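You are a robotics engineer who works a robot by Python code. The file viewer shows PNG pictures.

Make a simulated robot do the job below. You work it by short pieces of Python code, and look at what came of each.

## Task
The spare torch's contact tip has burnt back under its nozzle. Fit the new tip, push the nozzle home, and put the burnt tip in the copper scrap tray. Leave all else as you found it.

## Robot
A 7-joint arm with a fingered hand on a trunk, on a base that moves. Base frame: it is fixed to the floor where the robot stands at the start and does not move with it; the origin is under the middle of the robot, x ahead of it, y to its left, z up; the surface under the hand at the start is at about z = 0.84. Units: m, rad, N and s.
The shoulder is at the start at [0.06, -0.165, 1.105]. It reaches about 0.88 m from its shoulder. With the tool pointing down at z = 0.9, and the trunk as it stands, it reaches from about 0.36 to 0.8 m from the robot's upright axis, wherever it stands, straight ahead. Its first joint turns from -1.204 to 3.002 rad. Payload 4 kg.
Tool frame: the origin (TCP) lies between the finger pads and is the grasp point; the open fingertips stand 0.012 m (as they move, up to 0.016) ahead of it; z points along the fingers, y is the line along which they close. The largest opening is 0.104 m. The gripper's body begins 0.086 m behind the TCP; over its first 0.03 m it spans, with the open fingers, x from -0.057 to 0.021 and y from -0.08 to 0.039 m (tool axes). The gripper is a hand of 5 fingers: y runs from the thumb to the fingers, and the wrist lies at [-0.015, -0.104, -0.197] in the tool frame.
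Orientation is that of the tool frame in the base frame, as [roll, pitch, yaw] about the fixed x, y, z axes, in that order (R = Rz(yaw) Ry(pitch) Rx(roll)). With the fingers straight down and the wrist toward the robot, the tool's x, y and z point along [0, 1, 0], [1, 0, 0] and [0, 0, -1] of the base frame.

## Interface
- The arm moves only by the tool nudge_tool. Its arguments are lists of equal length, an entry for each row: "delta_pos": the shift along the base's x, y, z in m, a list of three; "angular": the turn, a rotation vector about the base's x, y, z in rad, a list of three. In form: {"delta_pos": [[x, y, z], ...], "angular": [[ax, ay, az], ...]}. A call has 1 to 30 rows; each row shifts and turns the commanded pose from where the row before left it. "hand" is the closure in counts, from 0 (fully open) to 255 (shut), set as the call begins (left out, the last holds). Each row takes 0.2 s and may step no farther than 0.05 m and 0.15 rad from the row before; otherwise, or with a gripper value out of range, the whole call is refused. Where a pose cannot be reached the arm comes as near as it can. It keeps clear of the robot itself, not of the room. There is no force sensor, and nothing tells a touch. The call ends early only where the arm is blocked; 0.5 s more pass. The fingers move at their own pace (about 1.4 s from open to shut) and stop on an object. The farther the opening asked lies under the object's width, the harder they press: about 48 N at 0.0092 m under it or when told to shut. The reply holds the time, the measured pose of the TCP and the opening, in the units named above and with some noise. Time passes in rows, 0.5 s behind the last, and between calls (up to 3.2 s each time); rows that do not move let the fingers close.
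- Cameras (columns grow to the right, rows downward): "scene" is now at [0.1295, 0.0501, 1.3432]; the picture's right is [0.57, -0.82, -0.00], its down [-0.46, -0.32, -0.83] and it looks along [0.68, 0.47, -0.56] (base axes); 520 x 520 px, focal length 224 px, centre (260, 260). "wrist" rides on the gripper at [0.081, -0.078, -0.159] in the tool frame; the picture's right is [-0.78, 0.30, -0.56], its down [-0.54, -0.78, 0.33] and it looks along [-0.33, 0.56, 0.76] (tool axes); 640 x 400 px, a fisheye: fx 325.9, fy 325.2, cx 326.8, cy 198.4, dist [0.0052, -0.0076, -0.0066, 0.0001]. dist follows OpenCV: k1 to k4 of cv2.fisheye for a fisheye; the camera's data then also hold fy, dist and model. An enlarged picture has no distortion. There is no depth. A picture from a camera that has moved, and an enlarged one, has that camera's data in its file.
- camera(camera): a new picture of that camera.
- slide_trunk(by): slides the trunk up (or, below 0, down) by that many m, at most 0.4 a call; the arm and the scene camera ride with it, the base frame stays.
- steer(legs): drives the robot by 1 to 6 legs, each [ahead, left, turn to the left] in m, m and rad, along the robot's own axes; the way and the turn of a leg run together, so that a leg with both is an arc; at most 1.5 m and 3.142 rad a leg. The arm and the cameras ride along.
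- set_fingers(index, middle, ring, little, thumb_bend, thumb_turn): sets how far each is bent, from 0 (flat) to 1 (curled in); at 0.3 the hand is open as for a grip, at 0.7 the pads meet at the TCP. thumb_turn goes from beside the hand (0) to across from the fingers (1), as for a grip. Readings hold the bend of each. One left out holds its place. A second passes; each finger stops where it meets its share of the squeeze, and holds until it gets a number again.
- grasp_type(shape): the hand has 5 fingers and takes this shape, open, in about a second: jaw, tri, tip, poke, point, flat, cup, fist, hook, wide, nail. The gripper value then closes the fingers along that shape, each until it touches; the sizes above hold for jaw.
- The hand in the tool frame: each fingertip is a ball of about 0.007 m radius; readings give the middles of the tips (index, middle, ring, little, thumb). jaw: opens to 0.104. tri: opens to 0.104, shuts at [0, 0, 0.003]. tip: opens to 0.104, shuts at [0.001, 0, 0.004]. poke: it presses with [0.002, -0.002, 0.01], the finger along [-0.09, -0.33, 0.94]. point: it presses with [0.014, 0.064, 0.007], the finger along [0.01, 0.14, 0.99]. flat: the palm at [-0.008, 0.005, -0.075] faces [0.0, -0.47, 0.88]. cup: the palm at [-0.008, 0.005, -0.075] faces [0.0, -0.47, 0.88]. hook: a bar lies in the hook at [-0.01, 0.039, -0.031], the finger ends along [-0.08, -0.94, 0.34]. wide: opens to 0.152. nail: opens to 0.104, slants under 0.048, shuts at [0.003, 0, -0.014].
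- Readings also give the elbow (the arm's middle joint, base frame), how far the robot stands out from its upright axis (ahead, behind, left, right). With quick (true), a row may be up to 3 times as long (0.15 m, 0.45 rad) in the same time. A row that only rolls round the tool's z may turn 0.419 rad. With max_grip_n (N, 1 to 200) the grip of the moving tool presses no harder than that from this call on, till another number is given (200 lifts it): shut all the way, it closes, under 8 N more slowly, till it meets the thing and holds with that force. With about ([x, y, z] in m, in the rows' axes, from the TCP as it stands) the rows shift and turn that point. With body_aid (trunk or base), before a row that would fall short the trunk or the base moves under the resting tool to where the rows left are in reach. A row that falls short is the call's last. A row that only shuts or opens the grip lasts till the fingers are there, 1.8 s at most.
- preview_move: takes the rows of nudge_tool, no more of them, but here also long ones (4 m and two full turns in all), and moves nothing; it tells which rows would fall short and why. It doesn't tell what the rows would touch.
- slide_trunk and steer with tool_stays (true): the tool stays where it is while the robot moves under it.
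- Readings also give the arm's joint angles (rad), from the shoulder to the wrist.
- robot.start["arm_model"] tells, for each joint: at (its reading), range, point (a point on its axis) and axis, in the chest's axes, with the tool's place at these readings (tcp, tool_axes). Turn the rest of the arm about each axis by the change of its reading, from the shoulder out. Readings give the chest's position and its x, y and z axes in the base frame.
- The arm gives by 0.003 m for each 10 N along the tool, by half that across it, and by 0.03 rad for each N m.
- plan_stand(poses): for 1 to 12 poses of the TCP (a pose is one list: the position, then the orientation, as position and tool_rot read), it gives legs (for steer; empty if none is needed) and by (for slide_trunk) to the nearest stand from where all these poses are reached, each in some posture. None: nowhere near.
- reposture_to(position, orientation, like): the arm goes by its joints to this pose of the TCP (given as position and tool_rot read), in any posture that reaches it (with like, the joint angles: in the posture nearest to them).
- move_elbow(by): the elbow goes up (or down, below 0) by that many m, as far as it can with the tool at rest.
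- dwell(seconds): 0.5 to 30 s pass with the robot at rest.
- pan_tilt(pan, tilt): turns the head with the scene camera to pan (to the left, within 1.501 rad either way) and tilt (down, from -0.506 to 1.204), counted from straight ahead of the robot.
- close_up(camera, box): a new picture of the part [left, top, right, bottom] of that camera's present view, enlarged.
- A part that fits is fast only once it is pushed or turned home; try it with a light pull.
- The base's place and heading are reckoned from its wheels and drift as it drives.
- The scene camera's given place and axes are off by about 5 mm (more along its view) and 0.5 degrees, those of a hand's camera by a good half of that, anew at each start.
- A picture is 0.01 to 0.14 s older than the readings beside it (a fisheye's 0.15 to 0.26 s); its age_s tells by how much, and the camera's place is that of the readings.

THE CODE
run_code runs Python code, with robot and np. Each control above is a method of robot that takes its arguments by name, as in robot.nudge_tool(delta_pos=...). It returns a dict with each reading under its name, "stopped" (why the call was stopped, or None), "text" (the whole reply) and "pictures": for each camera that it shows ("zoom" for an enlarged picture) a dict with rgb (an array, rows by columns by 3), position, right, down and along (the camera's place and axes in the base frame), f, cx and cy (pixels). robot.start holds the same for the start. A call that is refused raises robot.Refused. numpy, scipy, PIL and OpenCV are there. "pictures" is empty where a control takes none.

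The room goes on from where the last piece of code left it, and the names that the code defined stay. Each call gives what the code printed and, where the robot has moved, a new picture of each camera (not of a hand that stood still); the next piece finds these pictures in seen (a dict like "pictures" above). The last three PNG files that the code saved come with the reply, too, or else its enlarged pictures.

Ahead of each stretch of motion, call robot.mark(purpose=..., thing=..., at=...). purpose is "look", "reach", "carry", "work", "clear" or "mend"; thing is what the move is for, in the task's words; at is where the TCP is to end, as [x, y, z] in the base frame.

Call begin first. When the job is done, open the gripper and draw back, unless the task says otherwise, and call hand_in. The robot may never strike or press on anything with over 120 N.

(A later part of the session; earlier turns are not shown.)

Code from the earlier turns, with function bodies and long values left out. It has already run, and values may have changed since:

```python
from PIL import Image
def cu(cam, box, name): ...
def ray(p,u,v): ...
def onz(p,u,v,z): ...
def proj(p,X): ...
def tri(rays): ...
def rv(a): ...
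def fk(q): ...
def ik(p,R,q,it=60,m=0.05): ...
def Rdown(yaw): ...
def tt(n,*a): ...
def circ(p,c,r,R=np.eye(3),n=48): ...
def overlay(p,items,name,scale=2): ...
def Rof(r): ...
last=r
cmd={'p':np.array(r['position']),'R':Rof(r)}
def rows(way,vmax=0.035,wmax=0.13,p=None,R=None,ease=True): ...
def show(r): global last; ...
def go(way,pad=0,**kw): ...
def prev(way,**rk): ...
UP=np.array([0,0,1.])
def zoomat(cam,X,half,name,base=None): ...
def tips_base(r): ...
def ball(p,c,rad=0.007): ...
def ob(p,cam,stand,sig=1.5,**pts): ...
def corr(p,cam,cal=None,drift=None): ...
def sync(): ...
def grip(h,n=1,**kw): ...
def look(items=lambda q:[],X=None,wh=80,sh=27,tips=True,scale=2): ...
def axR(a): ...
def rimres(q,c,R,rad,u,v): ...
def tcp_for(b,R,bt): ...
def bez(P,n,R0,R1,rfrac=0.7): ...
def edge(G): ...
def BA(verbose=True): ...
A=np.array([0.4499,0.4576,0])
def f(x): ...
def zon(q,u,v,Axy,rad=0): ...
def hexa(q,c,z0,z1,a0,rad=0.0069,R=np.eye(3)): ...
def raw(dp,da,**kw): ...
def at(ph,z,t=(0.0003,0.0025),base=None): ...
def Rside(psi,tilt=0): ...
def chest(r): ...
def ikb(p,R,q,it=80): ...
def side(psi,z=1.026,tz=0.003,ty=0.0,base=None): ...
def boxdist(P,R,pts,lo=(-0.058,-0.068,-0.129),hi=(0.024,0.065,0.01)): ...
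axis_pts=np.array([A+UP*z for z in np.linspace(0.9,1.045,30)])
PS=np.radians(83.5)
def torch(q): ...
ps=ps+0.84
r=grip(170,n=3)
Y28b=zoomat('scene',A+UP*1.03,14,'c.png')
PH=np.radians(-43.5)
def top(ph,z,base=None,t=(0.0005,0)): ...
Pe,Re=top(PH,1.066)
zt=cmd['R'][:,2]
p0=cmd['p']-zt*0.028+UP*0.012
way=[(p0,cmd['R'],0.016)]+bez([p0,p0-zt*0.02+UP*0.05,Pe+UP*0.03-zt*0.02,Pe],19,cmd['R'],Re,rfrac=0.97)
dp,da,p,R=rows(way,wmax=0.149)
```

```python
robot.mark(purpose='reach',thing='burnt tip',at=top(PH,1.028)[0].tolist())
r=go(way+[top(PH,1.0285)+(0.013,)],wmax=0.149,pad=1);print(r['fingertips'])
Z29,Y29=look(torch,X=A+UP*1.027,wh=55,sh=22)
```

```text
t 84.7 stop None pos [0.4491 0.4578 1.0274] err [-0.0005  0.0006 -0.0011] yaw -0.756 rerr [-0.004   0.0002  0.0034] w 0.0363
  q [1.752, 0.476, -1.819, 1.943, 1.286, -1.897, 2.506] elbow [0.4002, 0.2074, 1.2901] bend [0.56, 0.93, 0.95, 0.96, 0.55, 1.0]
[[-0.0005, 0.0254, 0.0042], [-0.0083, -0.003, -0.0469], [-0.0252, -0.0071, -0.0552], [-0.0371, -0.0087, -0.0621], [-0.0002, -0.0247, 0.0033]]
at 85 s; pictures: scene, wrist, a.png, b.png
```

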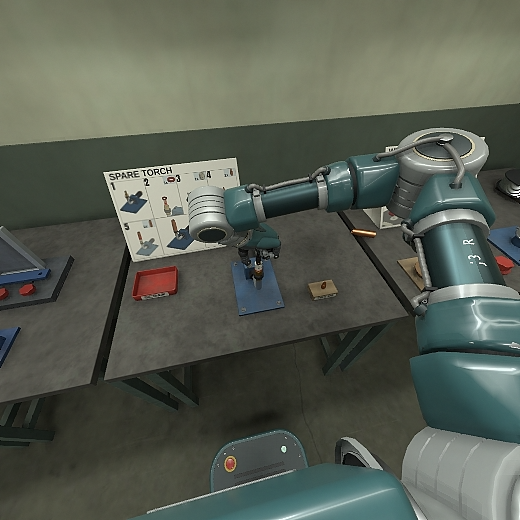

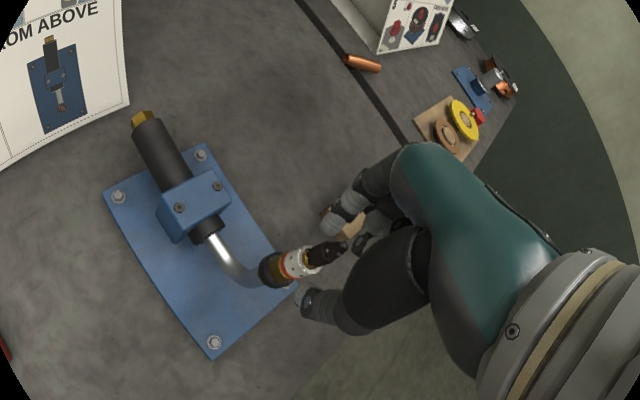

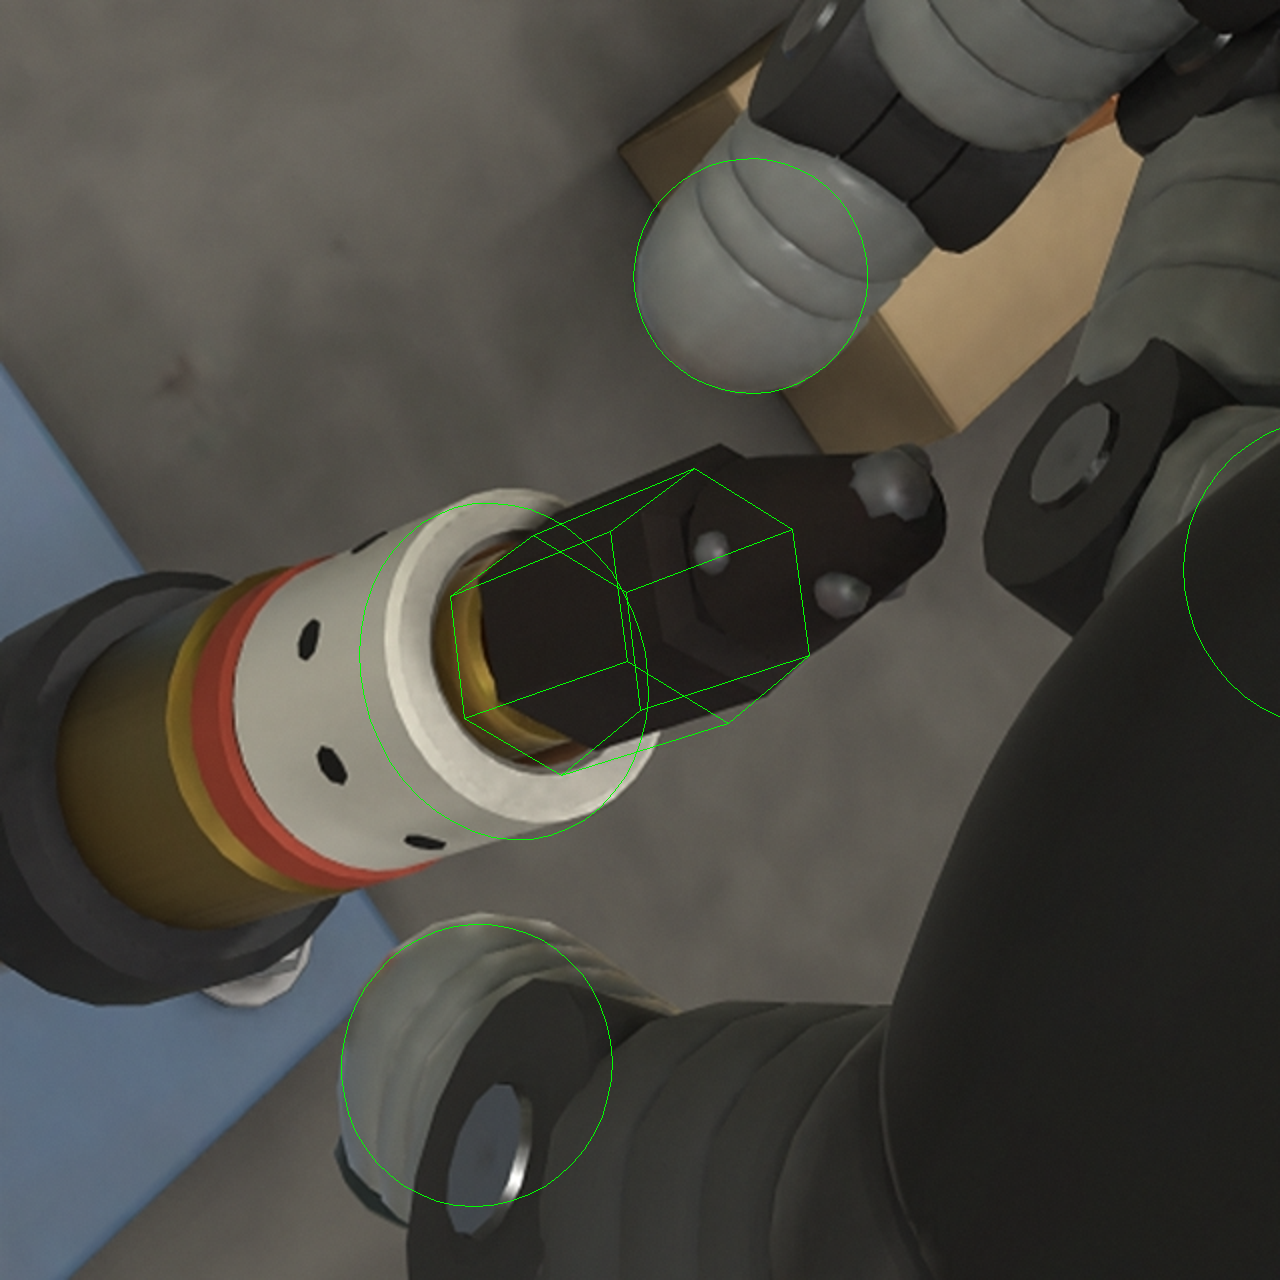

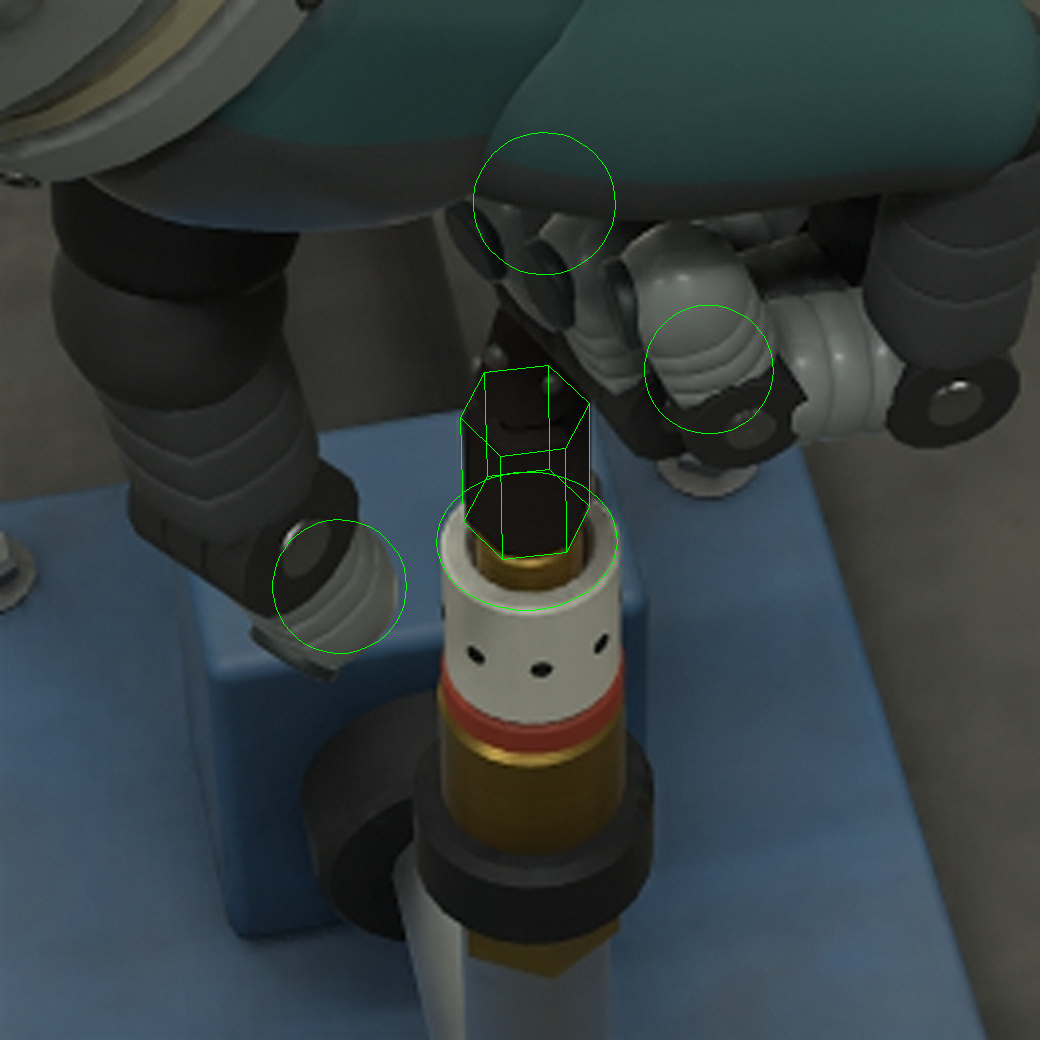

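```python
robot.mark(purpose='work',thing='burnt tip',at=top(PH,1.0295)[0].tolist())
r=grip(255,n=1,max_grip_n=10)
Z30=zoomat('wrist',A+UP*1.027,55,'c.png')
def roll(ph1,z1,step=0.14,t=(0.0005,0),base=None,**kw):
    R=cmd['R'];ph0=np.arctan2(R[1,1],R[0,1]);ph0+=2*np.pi*round((PHI[0]-ph0)/(2*np.pi))
    n=int(np.ceil(abs(ph1-ph0)/step));z0=cmd['p'][2]
    way=[top(ph0+(ph1-ph0)*k/n,z0+(z1-z0)*k/n,base,t) for k in range(1,n+1)]
    PHI[0]=ph1
    return go(way,wmax=0.42,**kw)
PHI=[PH]
r=roll(PH+np.radians(120),1.0295,pad=1);print(r['fingertips'])
Z31,Y31=look(X=A+UP*1.027,wh=55,sh=22,tips=False)
```

```text
t 87.0 stop None pos [0.4492 0.4578 1.0273] err [-0.0004  0.0006 -0.0012] yaw -0.758 rerr [-0.004   0.0002  0.0014] w 0.0108
  q [1.752, 0.478, -1.819, 1.943, 1.288, -1.897, 2.506] elbow [0.4002, 0.2074, 1.2901] bend [0.65, 0.96, 0.98, 0.99, 0.67, 1.0]
  tips [[0.0006, 0.0132, 0.0038], [-0.0079, -0.0026, -0.0519], [-0.0249, -0.0069, -0.0597], [-0.0359, -0.0071, -0.0659], [-0.0001, -0.0099, 0.0032]]
t 90.6 stop None pos [0.4486 0.4562 1.0285] err [-0.0018 -0.0013 -0.001 ] yaw 1.339 rerr [ 0.0006 -0.0001  0.004 ] w 0.0102
  q [1.852, 0.962, -1.96, 2.011, 1.639, -0.719, 0.012] elbow [0.3476, 0.0559, 1.2899] bend [0.67, 1.0, 1.0, 1.0, 0.67, 1.0]
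[[0.0008, 0.011, 0.0025], [-0.0078, -0.0023, -0.0582], [-0.0248, -0.0052, -0.0662], [-0.0371, -0.005, -0.0704], [0.0023, -0.0107, 0.003]]
at 91 s; pictures: scene, wrist, c.png, a.png, b.png
```

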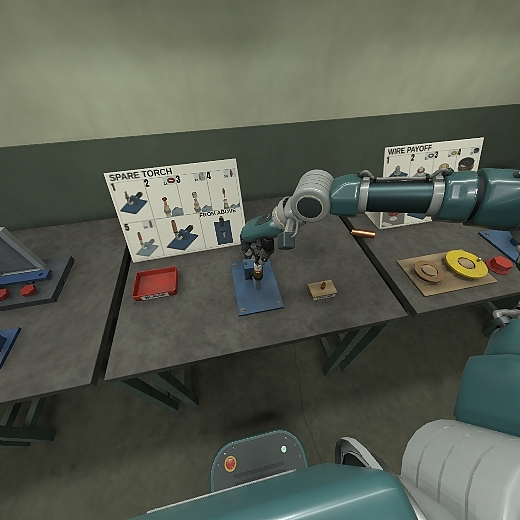

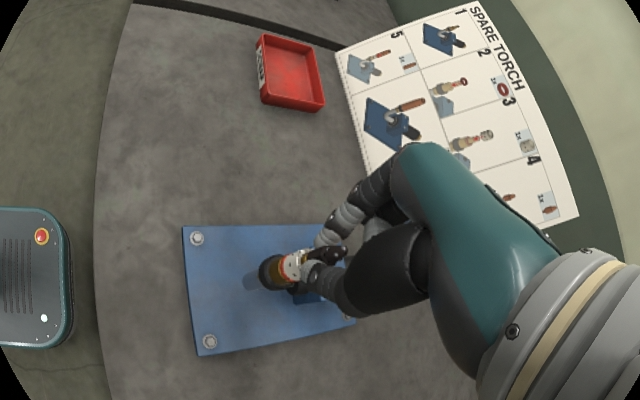

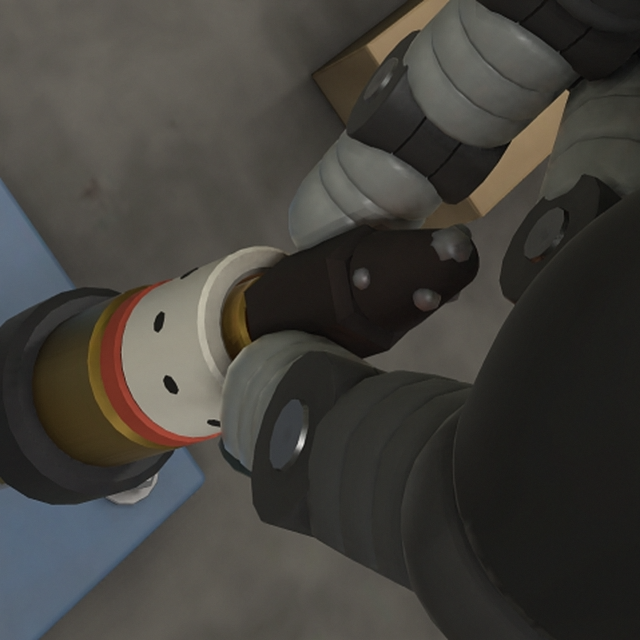

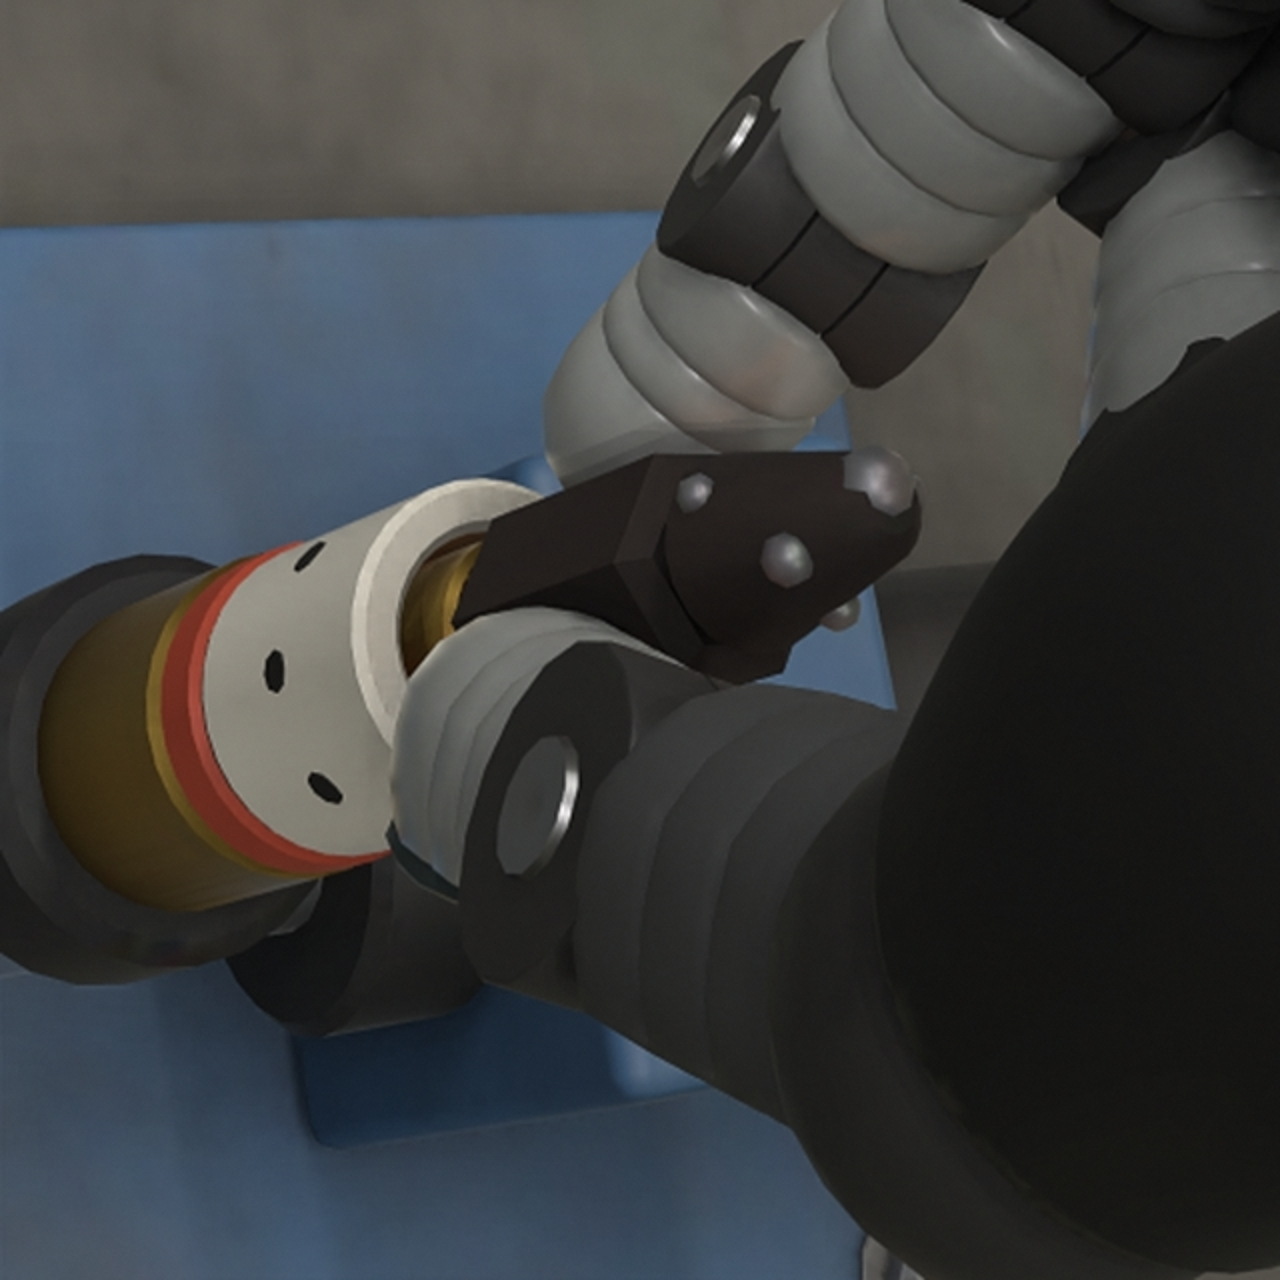

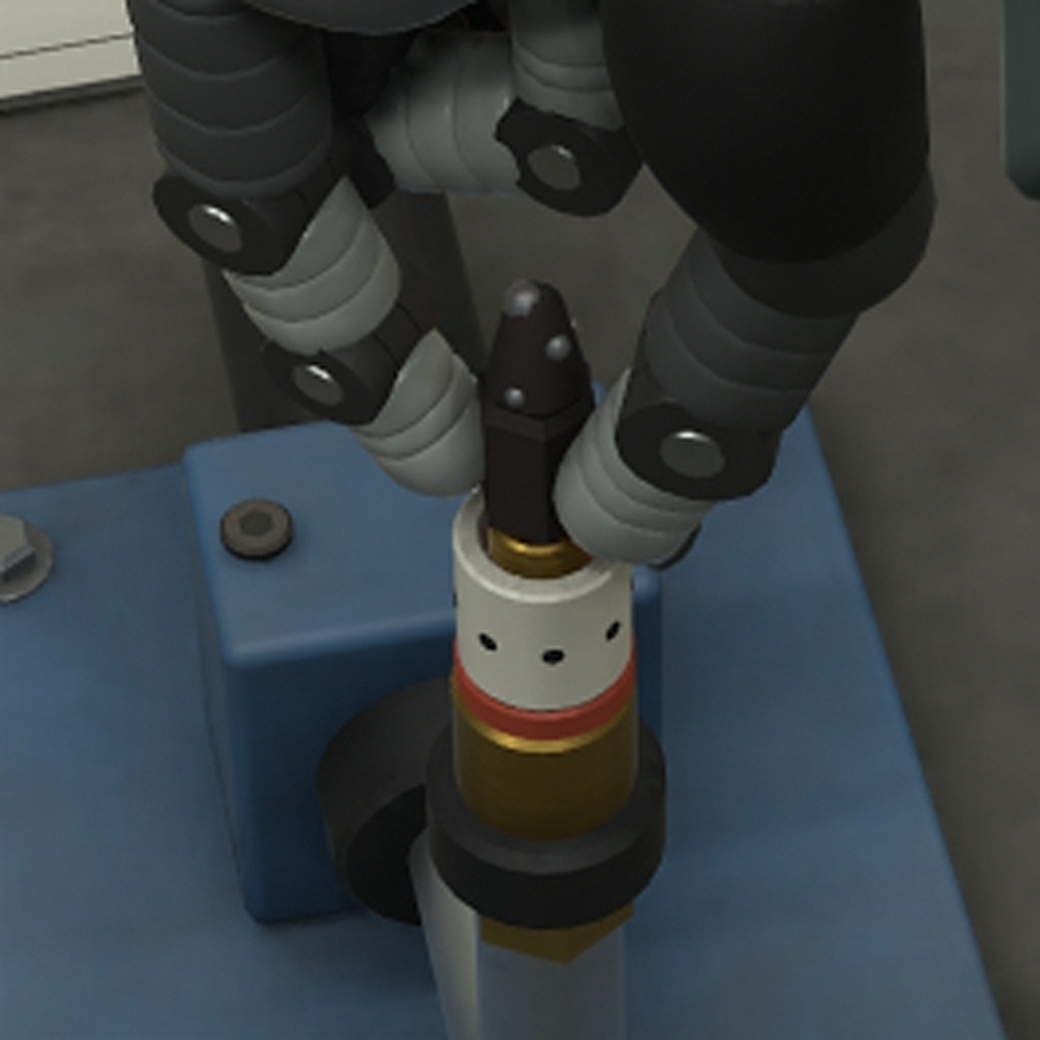

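```python
ph=PHI[0];n=11
way=[top(ph+np.radians(120)*k/n,1.0295+0.003*max(0,(k-8)/3)) for k in range(1,n+1)];PHI[0]=ph+np.radians(120)
r=go(way,wmax=0.42,pad=1) if False else None
dp,da,p,R=rows(way,wmax=0.42)
print(np.round(dp[0],5),np.round(da[0],4))
try:
    r=go(way,wmax=0.42,pad=1)
except robot.Refused as e:
    print('refused',e)
    n=15;way=[top(ph+np.radians(120)*k/n,1.0295+0.003*max(0,(k-12)/3)) for k in range(1,n+1)]
    r=go(way,wmax=0.42,pad=1)
print(r['fingertips'])
Z32,Y32=look(X=A+UP*1.027,wh=55,sh=22,tips=False)
```

```text
[0.     0.0001 0.    ] [0.     0.     0.1904]
t 93.3 stop None pos [0.4519 0.4574 1.0321] err [ 0.0021 -0.0007 -0.0004] yaw -2.860 rerr [-0.0024  0.0082 -0.0062] w 0.0113
  q [1.548, 0.469, -1.628, 1.319, 2.093, -1.895, -2.166] elbow [0.4047, 0.2133, 1.2521] bend [0.67, 1.0, 1.0, 1.0, 0.67, 1.0]
[[0.001, 0.0118, 0.0026], [-0.0078, -0.0023, -0.0582], [-0.0248, -0.0052, -0.0662], [-0.0371, -0.005, -0.0704], [0.0003, -0.0103, 0.0016]]
at 93 s; pictures: scene, wrist, a.png, b.png
```

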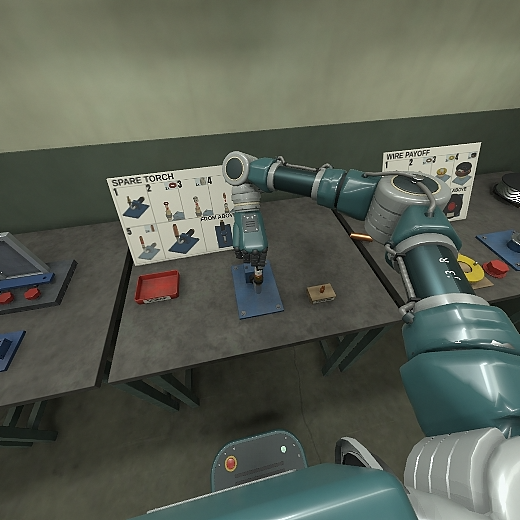

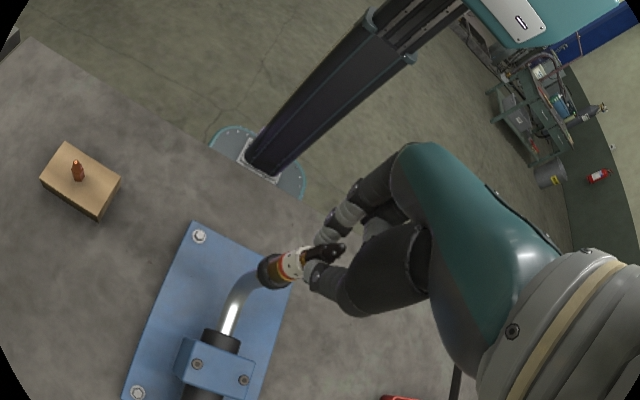

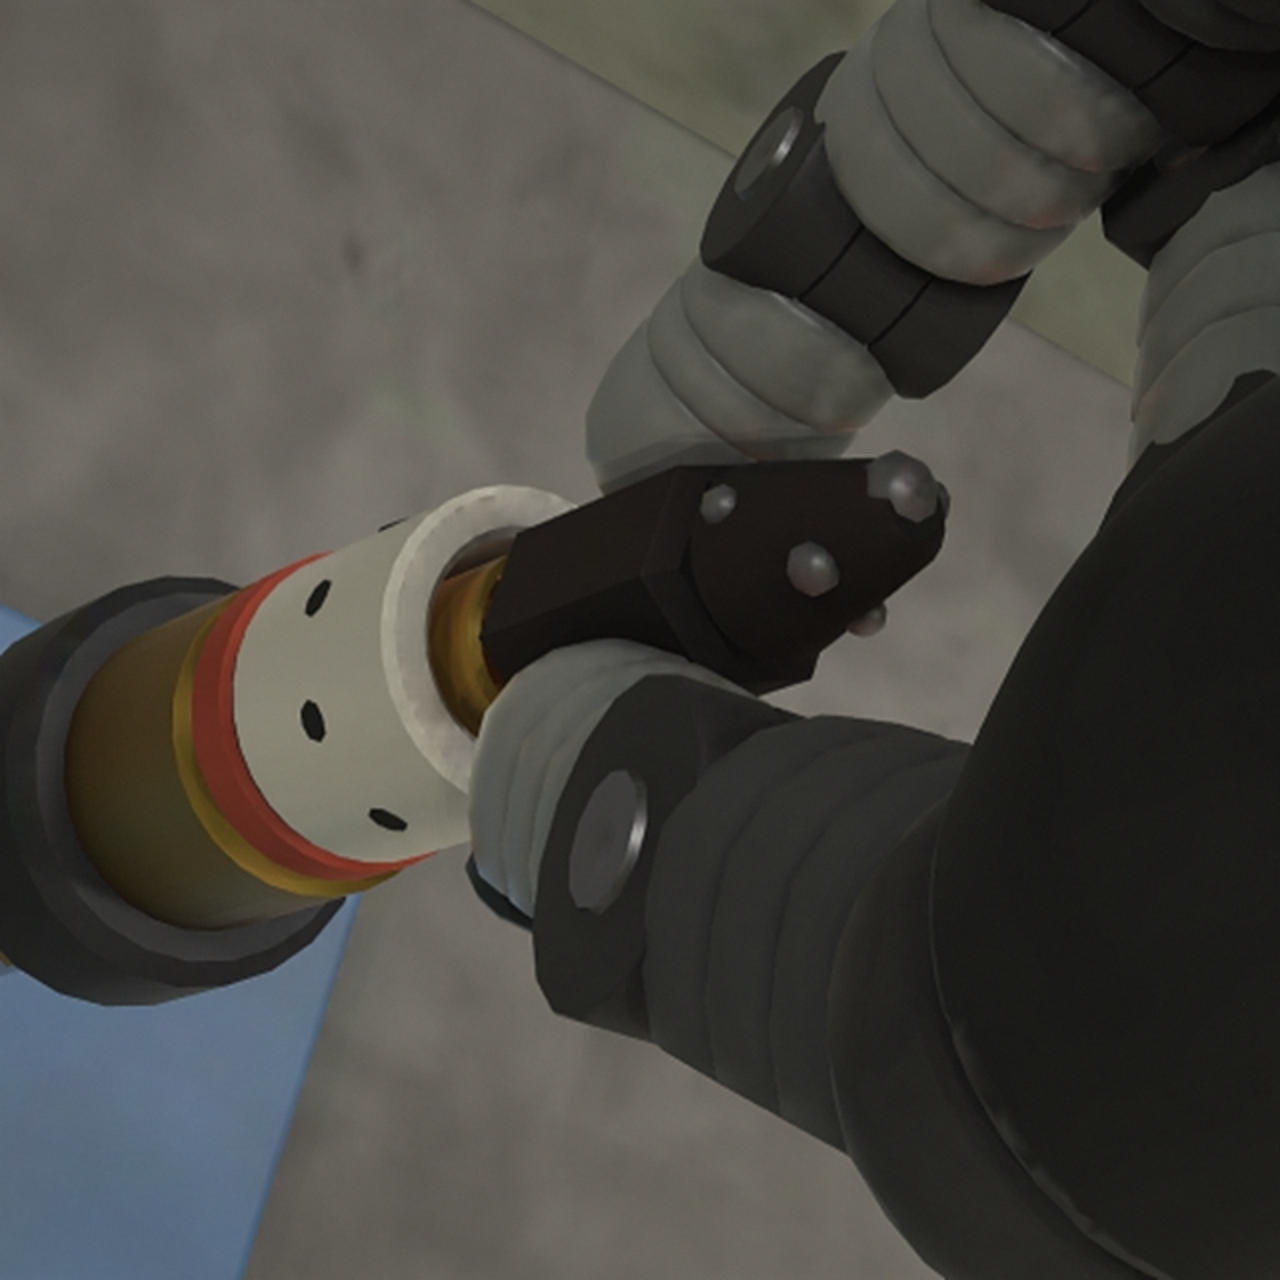

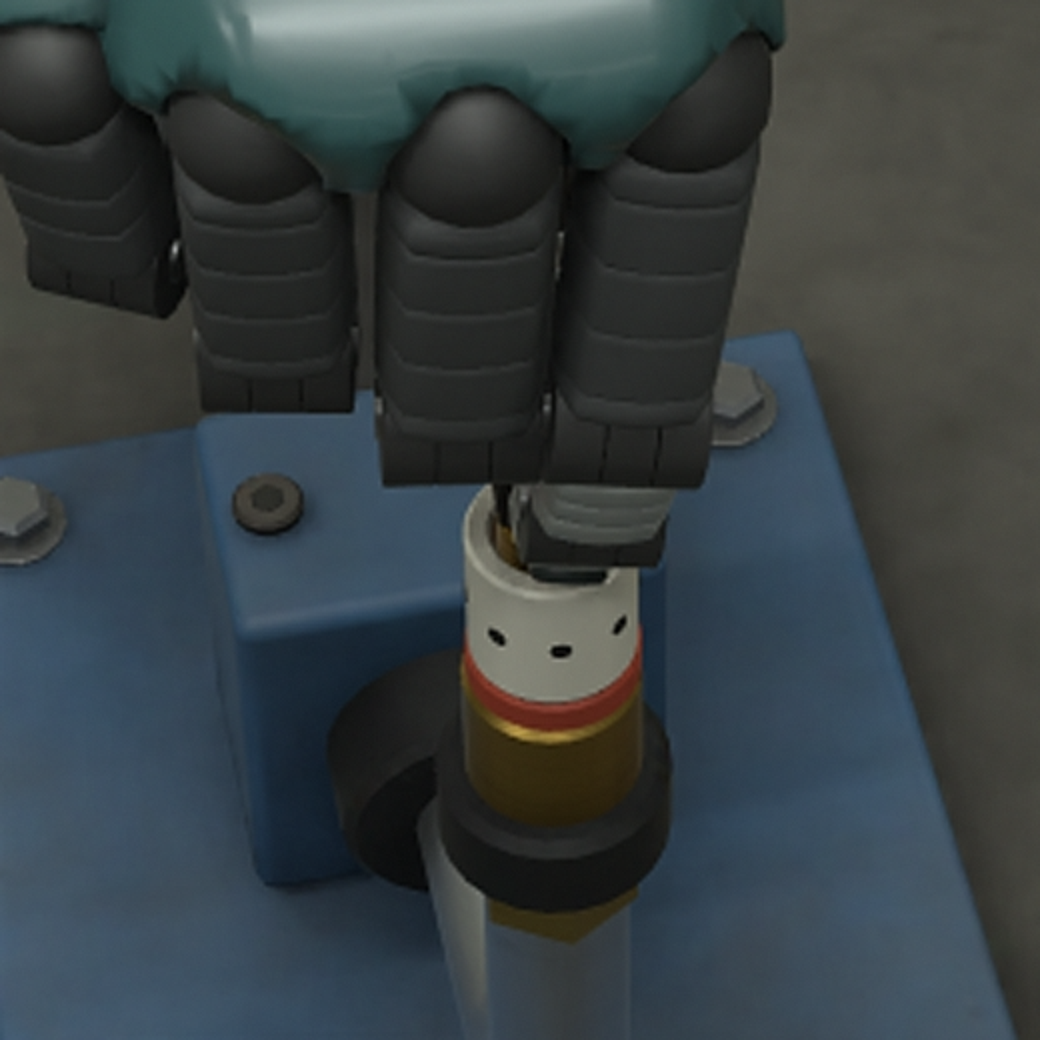

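```python
PA,PB=np.radians(-43.5),np.radians(196.5)
def rollway(ph0,ph1,z0,z1,step,pull=0,base=None,t=(0.0005,0)):
    n=int(np.ceil(abs(ph1-ph0)/step))
    return [top(ph0+(ph1-ph0)*k/n,z0+(z1-z0)*k/n+pull*max(0,(k-(n-3))/3),base,t) for k in range(1,n+1)]
def hold(): return [(cmd['p'].copy(),cmd['R'].copy())]
def unscrew(z):
    go(hold()+rollway(PB,PA,cmd['p'][2],z,0.33),wmax=0.42,hand=170)
    r=go(hold()+rollway(PA,PB,z,z+0.0007,0.2,pull=0.003),wmax=0.42,hand=255,max_grip_n=10,pad=1);print(r['fingertips'],r['chest position'])
unscrew(1.0295)
Z33=zoomat('wrist',A+UP*1.027,55,'a.png');Image.fromarray(Z33['rgb']).resize((1280,1280),Image.BICUBIC).save('a.png')
```

```text
t 97.7 stop None pos [0.45   0.4594 1.0308] err [0.0004 0.0022 0.0013] yaw -0.759 rerr [-0.0003 -0.0047  0.0004] w 0.0367
  q [1.538, 0.503, -1.632, 1.939, 1.115, -2.035, 2.454] elbow [0.4019, 0.2044, 1.2494] bend [0.57, 0.93, 0.95, 0.96, 0.57, 1.0]
t 104.3 stop None pos [0.4519 0.4587 1.0319] err [ 0.0021  0.0006 -0.0013] yaw -2.860 rerr [ 0.0043  0.0102 -0.0062] w 0.0097
  q [1.534, 0.469, -1.602, 1.318, 2.08, -1.906, -2.162] elbow [0.4061, 0.2132, 1.2471] bend [0.66, 1.0, 1.0, 1.0, 0.68, 1.0]
[[0.0006, 0.0129, 0.0037], [-0.0085, -0.0022, -0.0578], [-0.0251, -0.0045, -0.0649], [-0.037, -0.0068, -0.0699], [0.0, -0.0109, 0.0029]] [-0.0397, 0.373, 1.2601]
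at 104 s; pictures: scene, wrist, a.png
```

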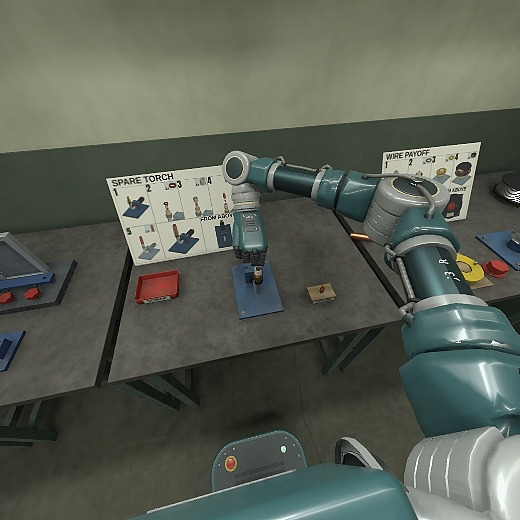

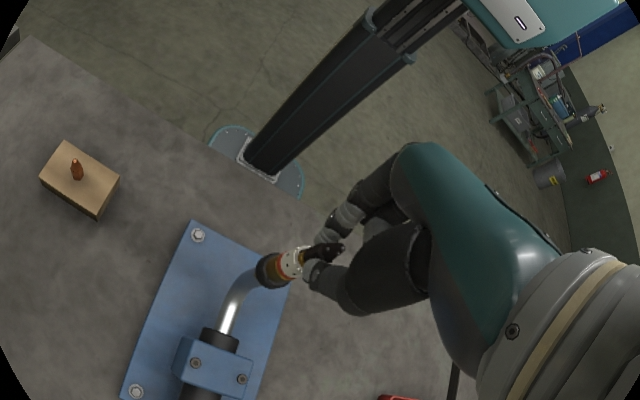

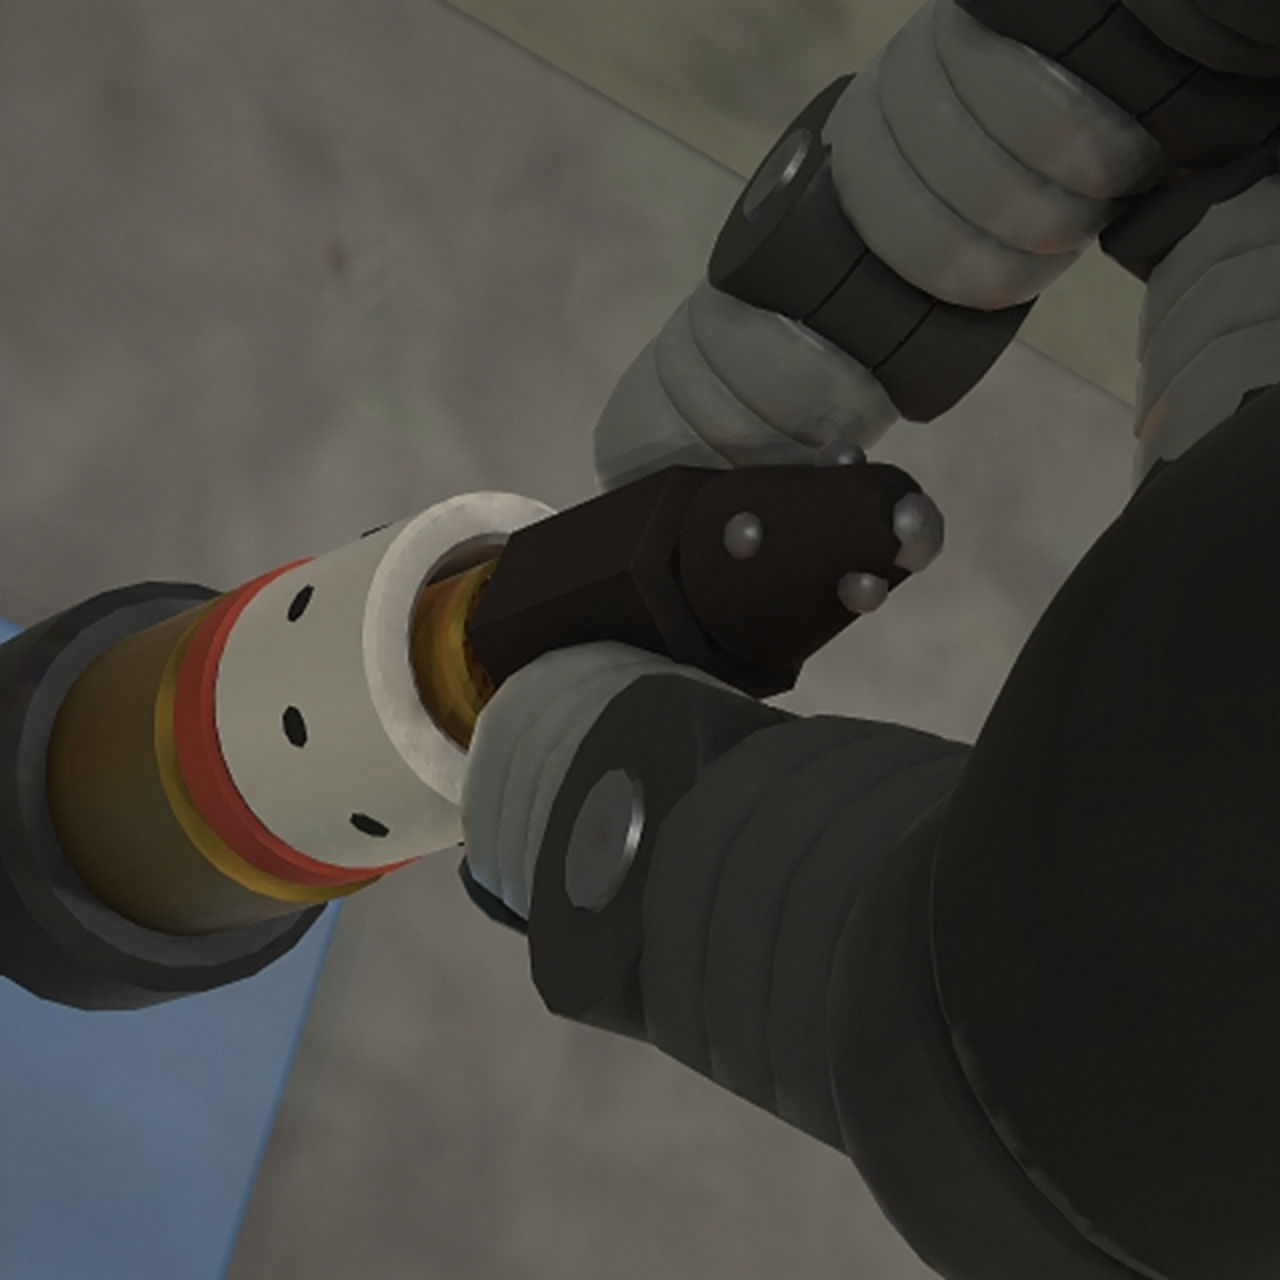

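```python
Cp,CR=chest(last);qn=np.array(last['joint angles'])
for dz in (0,0.06,0.12):
    q=qn.copy();out=[]
    def ikz(ph,q):
        P,R=top(np.radians(ph),1.031);return ik(CR.T@(P-Cp-UP*dz),CR.T@R,q,40,m=0.1)
    q,ok=ikz(196,q);q1=q.copy()
    hi=196
    while True:
        q2,ok=ikz(hi+5,q)
        if not ok:break
        q=q2;hi+=5
    qh=q.copy();q=q1;lo=196
    while True:
        q2,ok=ikz(lo-5,q)
        if not ok:break
        q=q2;lo-=5
    print(dz,lo,hi,np.round(q,2),np.round(qh,2))
print(last['trunk travel left (down, up)'])
print(robot.preview_move(delta_pos=[[0,0,0]]*6,angular=[[0,0,0.15]]*6)['text'])
```

```text
0 -84 241 [ 2.12  0.1  -2.43  1.63  2.06 -1.5   2.9 ] [ 1.79  0.31 -2.    1.41  2.02 -1.88 -2.86]
0.06 -69 246 [ 1.66  0.36 -1.95  1.71  1.44 -1.84  2.88] [ 1.62  0.32 -1.93  1.41  1.83 -1.87 -2.9 ]
0.12 -69 241 [ 1.44  0.36 -1.86  1.64  1.25 -1.87  2.86] [ 1.48  0.3  -1.91  1.31  1.77 -1.82 -2.86]
[-0.755, 0.155]
every row is in reach
fingertips at the last pose, as now bent (base frame): [[0.446, 0.448, 1.03], [0.442, 0.465, 1.093], [0.428, 0.472, 1.099], [0.418, 0.479, 1.104], [0.454, 0.468, 1.031]]
at 104 s; pictures: scene, wrist
```

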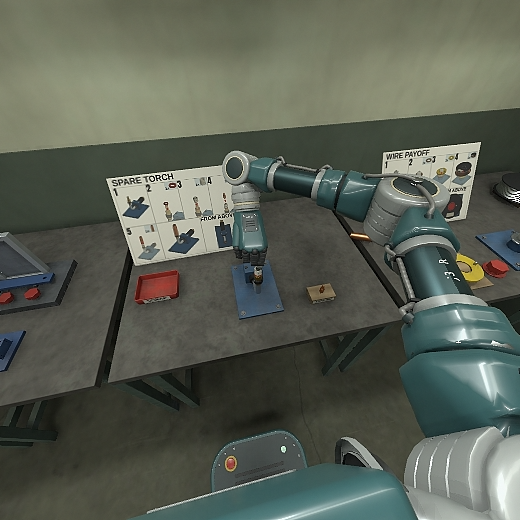

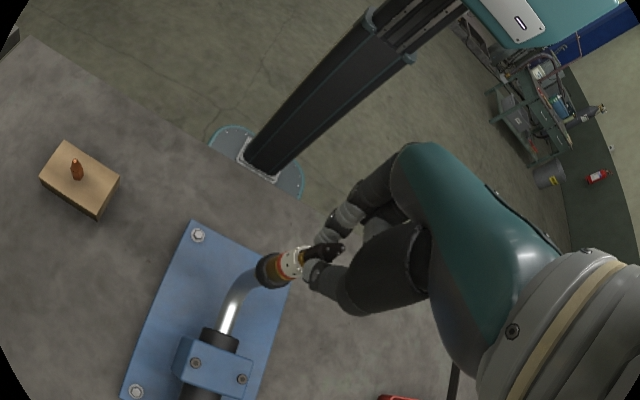

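```python
unscrew(1.030)
Z34=zoomat('wrist',A+UP*1.027,55,'a.png');Image.fromarray(Z34['rgb']).resize((1280,1280),Image.BICUBIC).save('a.png')
```

```text
t 108.9 stop None pos [0.4486 0.457  1.0323] err [-0.001  -0.0002  0.0023] yaw -0.756 rerr [-0.0018 -0.0019  0.0034] w 0.0352
  q [1.539, 0.503, -1.632, 1.939, 1.119, -2.035, 2.449] elbow [0.4032, 0.2056, 1.2519] bend [0.56, 0.93, 0.95, 0.97, 0.57, 1.0]
t 114.8 stop None pos [0.45   0.4587 1.0322] err [ 0.0002  0.0006 -0.0015] yaw -2.857 rerr [ 0.0015  0.0125 -0.0032] w 0.0073
  q [1.534, 0.466, -1.599, 1.312, 2.084, -1.913, -2.161] elbow [0.4082, 0.216, 1.2479] bend [0.65, 1.0, 1.0, 1.0, 0.67, 1.0]
[[0.0007, 0.0114, 0.0046], [-0.0082, -0.003, -0.0576], [-0.0252, -0.0056, -0.0656], [-0.0372, -0.005, -0.0711], [0.0024, -0.0093, 0.003]] [-0.0408, 0.3727, 1.2592]
at 115 s; pictures: scene, wrist, a.png
```

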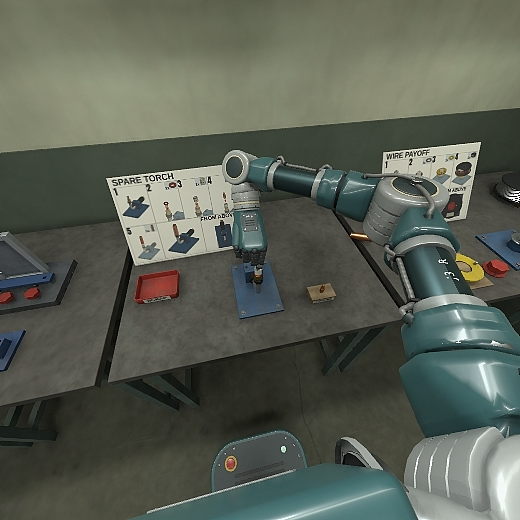

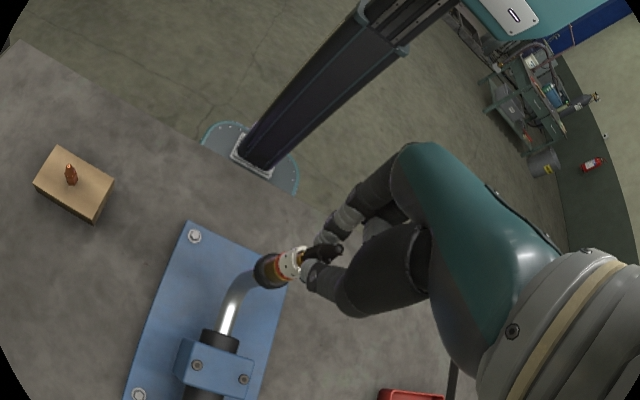

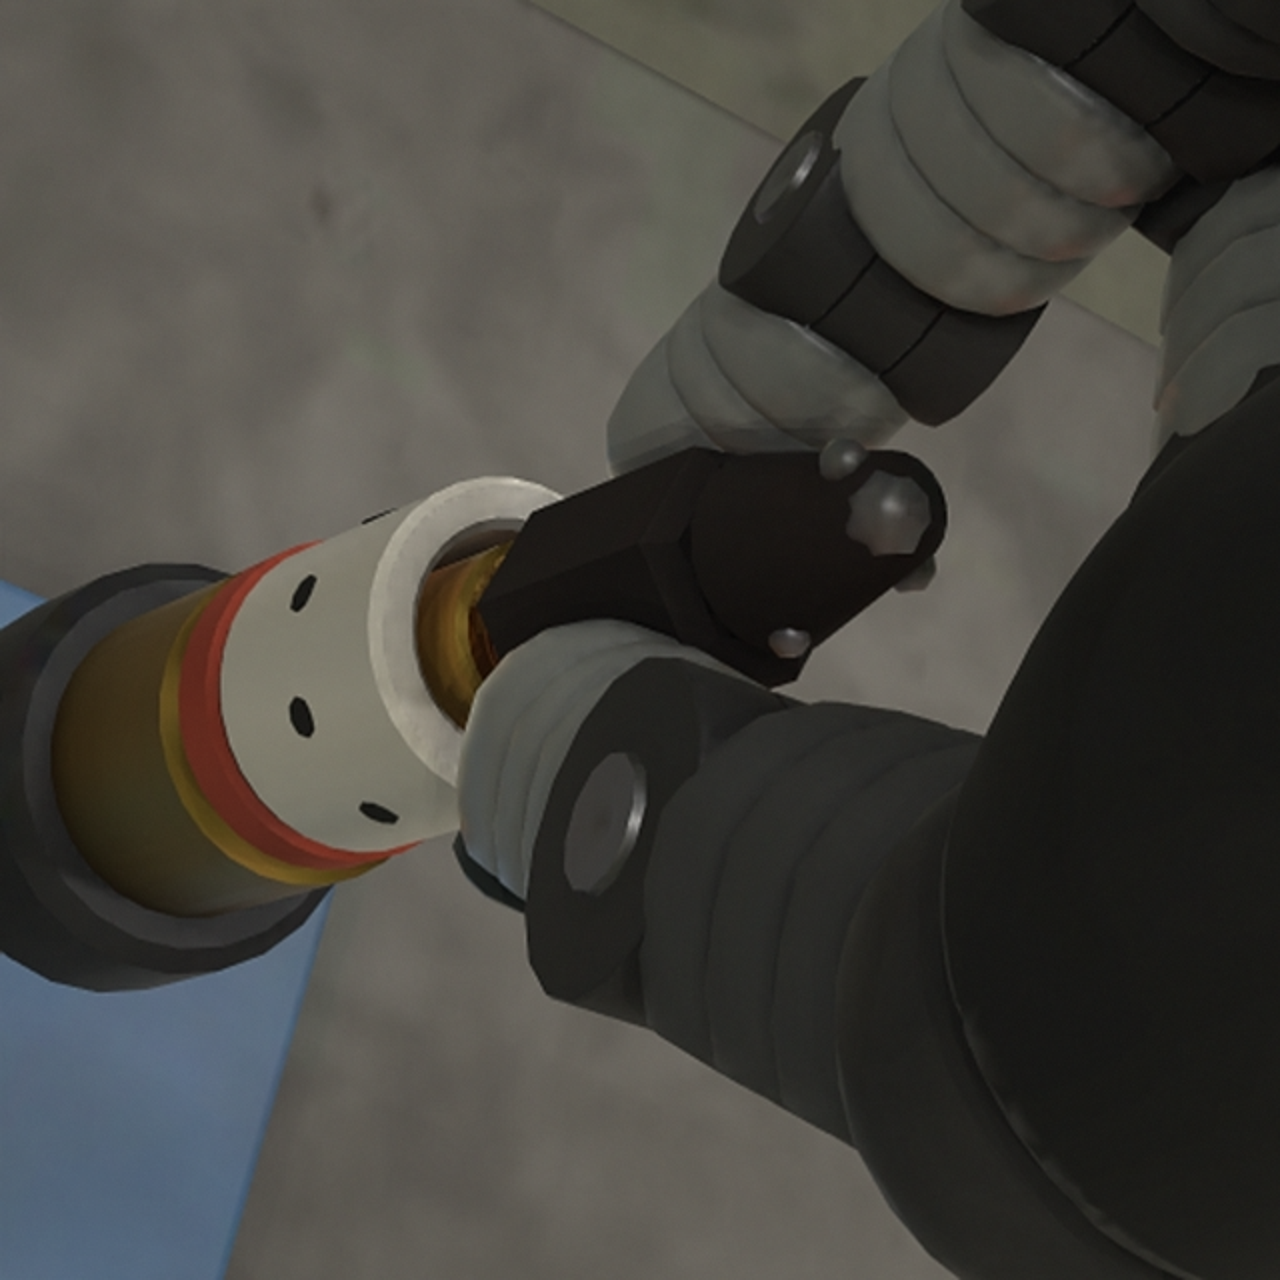

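```python
unscrew(1.0305)
Z35=zoomat('wrist',A+UP*1.027,55,'a.png');Image.fromarray(Z35['rgb']).resize((1280,1280),Image.BICUBIC).save('a.png')
```

```text
t 119.2 stop None pos [0.4506 0.4585 1.0322] err [0.001  0.0013 0.0017] yaw -0.758 rerr [-0.0023 -0.0097  0.0014] w 0.0356
  q [1.546, 0.499, -1.637, 1.939, 1.121, -2.035, 2.456] elbow [0.4061, 0.2049, 1.25] bend [0.56, 0.93, 0.95, 0.96, 0.56, 1.0]
t 125.0 stop None pos [0.4515 0.4547 1.0322] err [ 0.0017 -0.0034 -0.002 ] yaw -2.856 rerr [ 0.0004  0.0091 -0.0022] w 0.0099
  q [1.529, 0.469, -1.588, 1.316, 2.072, -1.92, -2.159] elbow [0.406, 0.2174, 1.2455] bend [0.67, 1.0, 1.0, 1.0, 0.67, 1.0]
[[0.0017, 0.0114, 0.0037], [-0.0092, -0.0031, -0.0582], [-0.0247, -0.0049, -0.0643], [-0.037, -0.005, -0.0709], [0.0035, -0.0095, 0.0021]] [-0.0394, 0.3717, 1.2592]
at 125 s; pictures: scene, wrist, a.png
```

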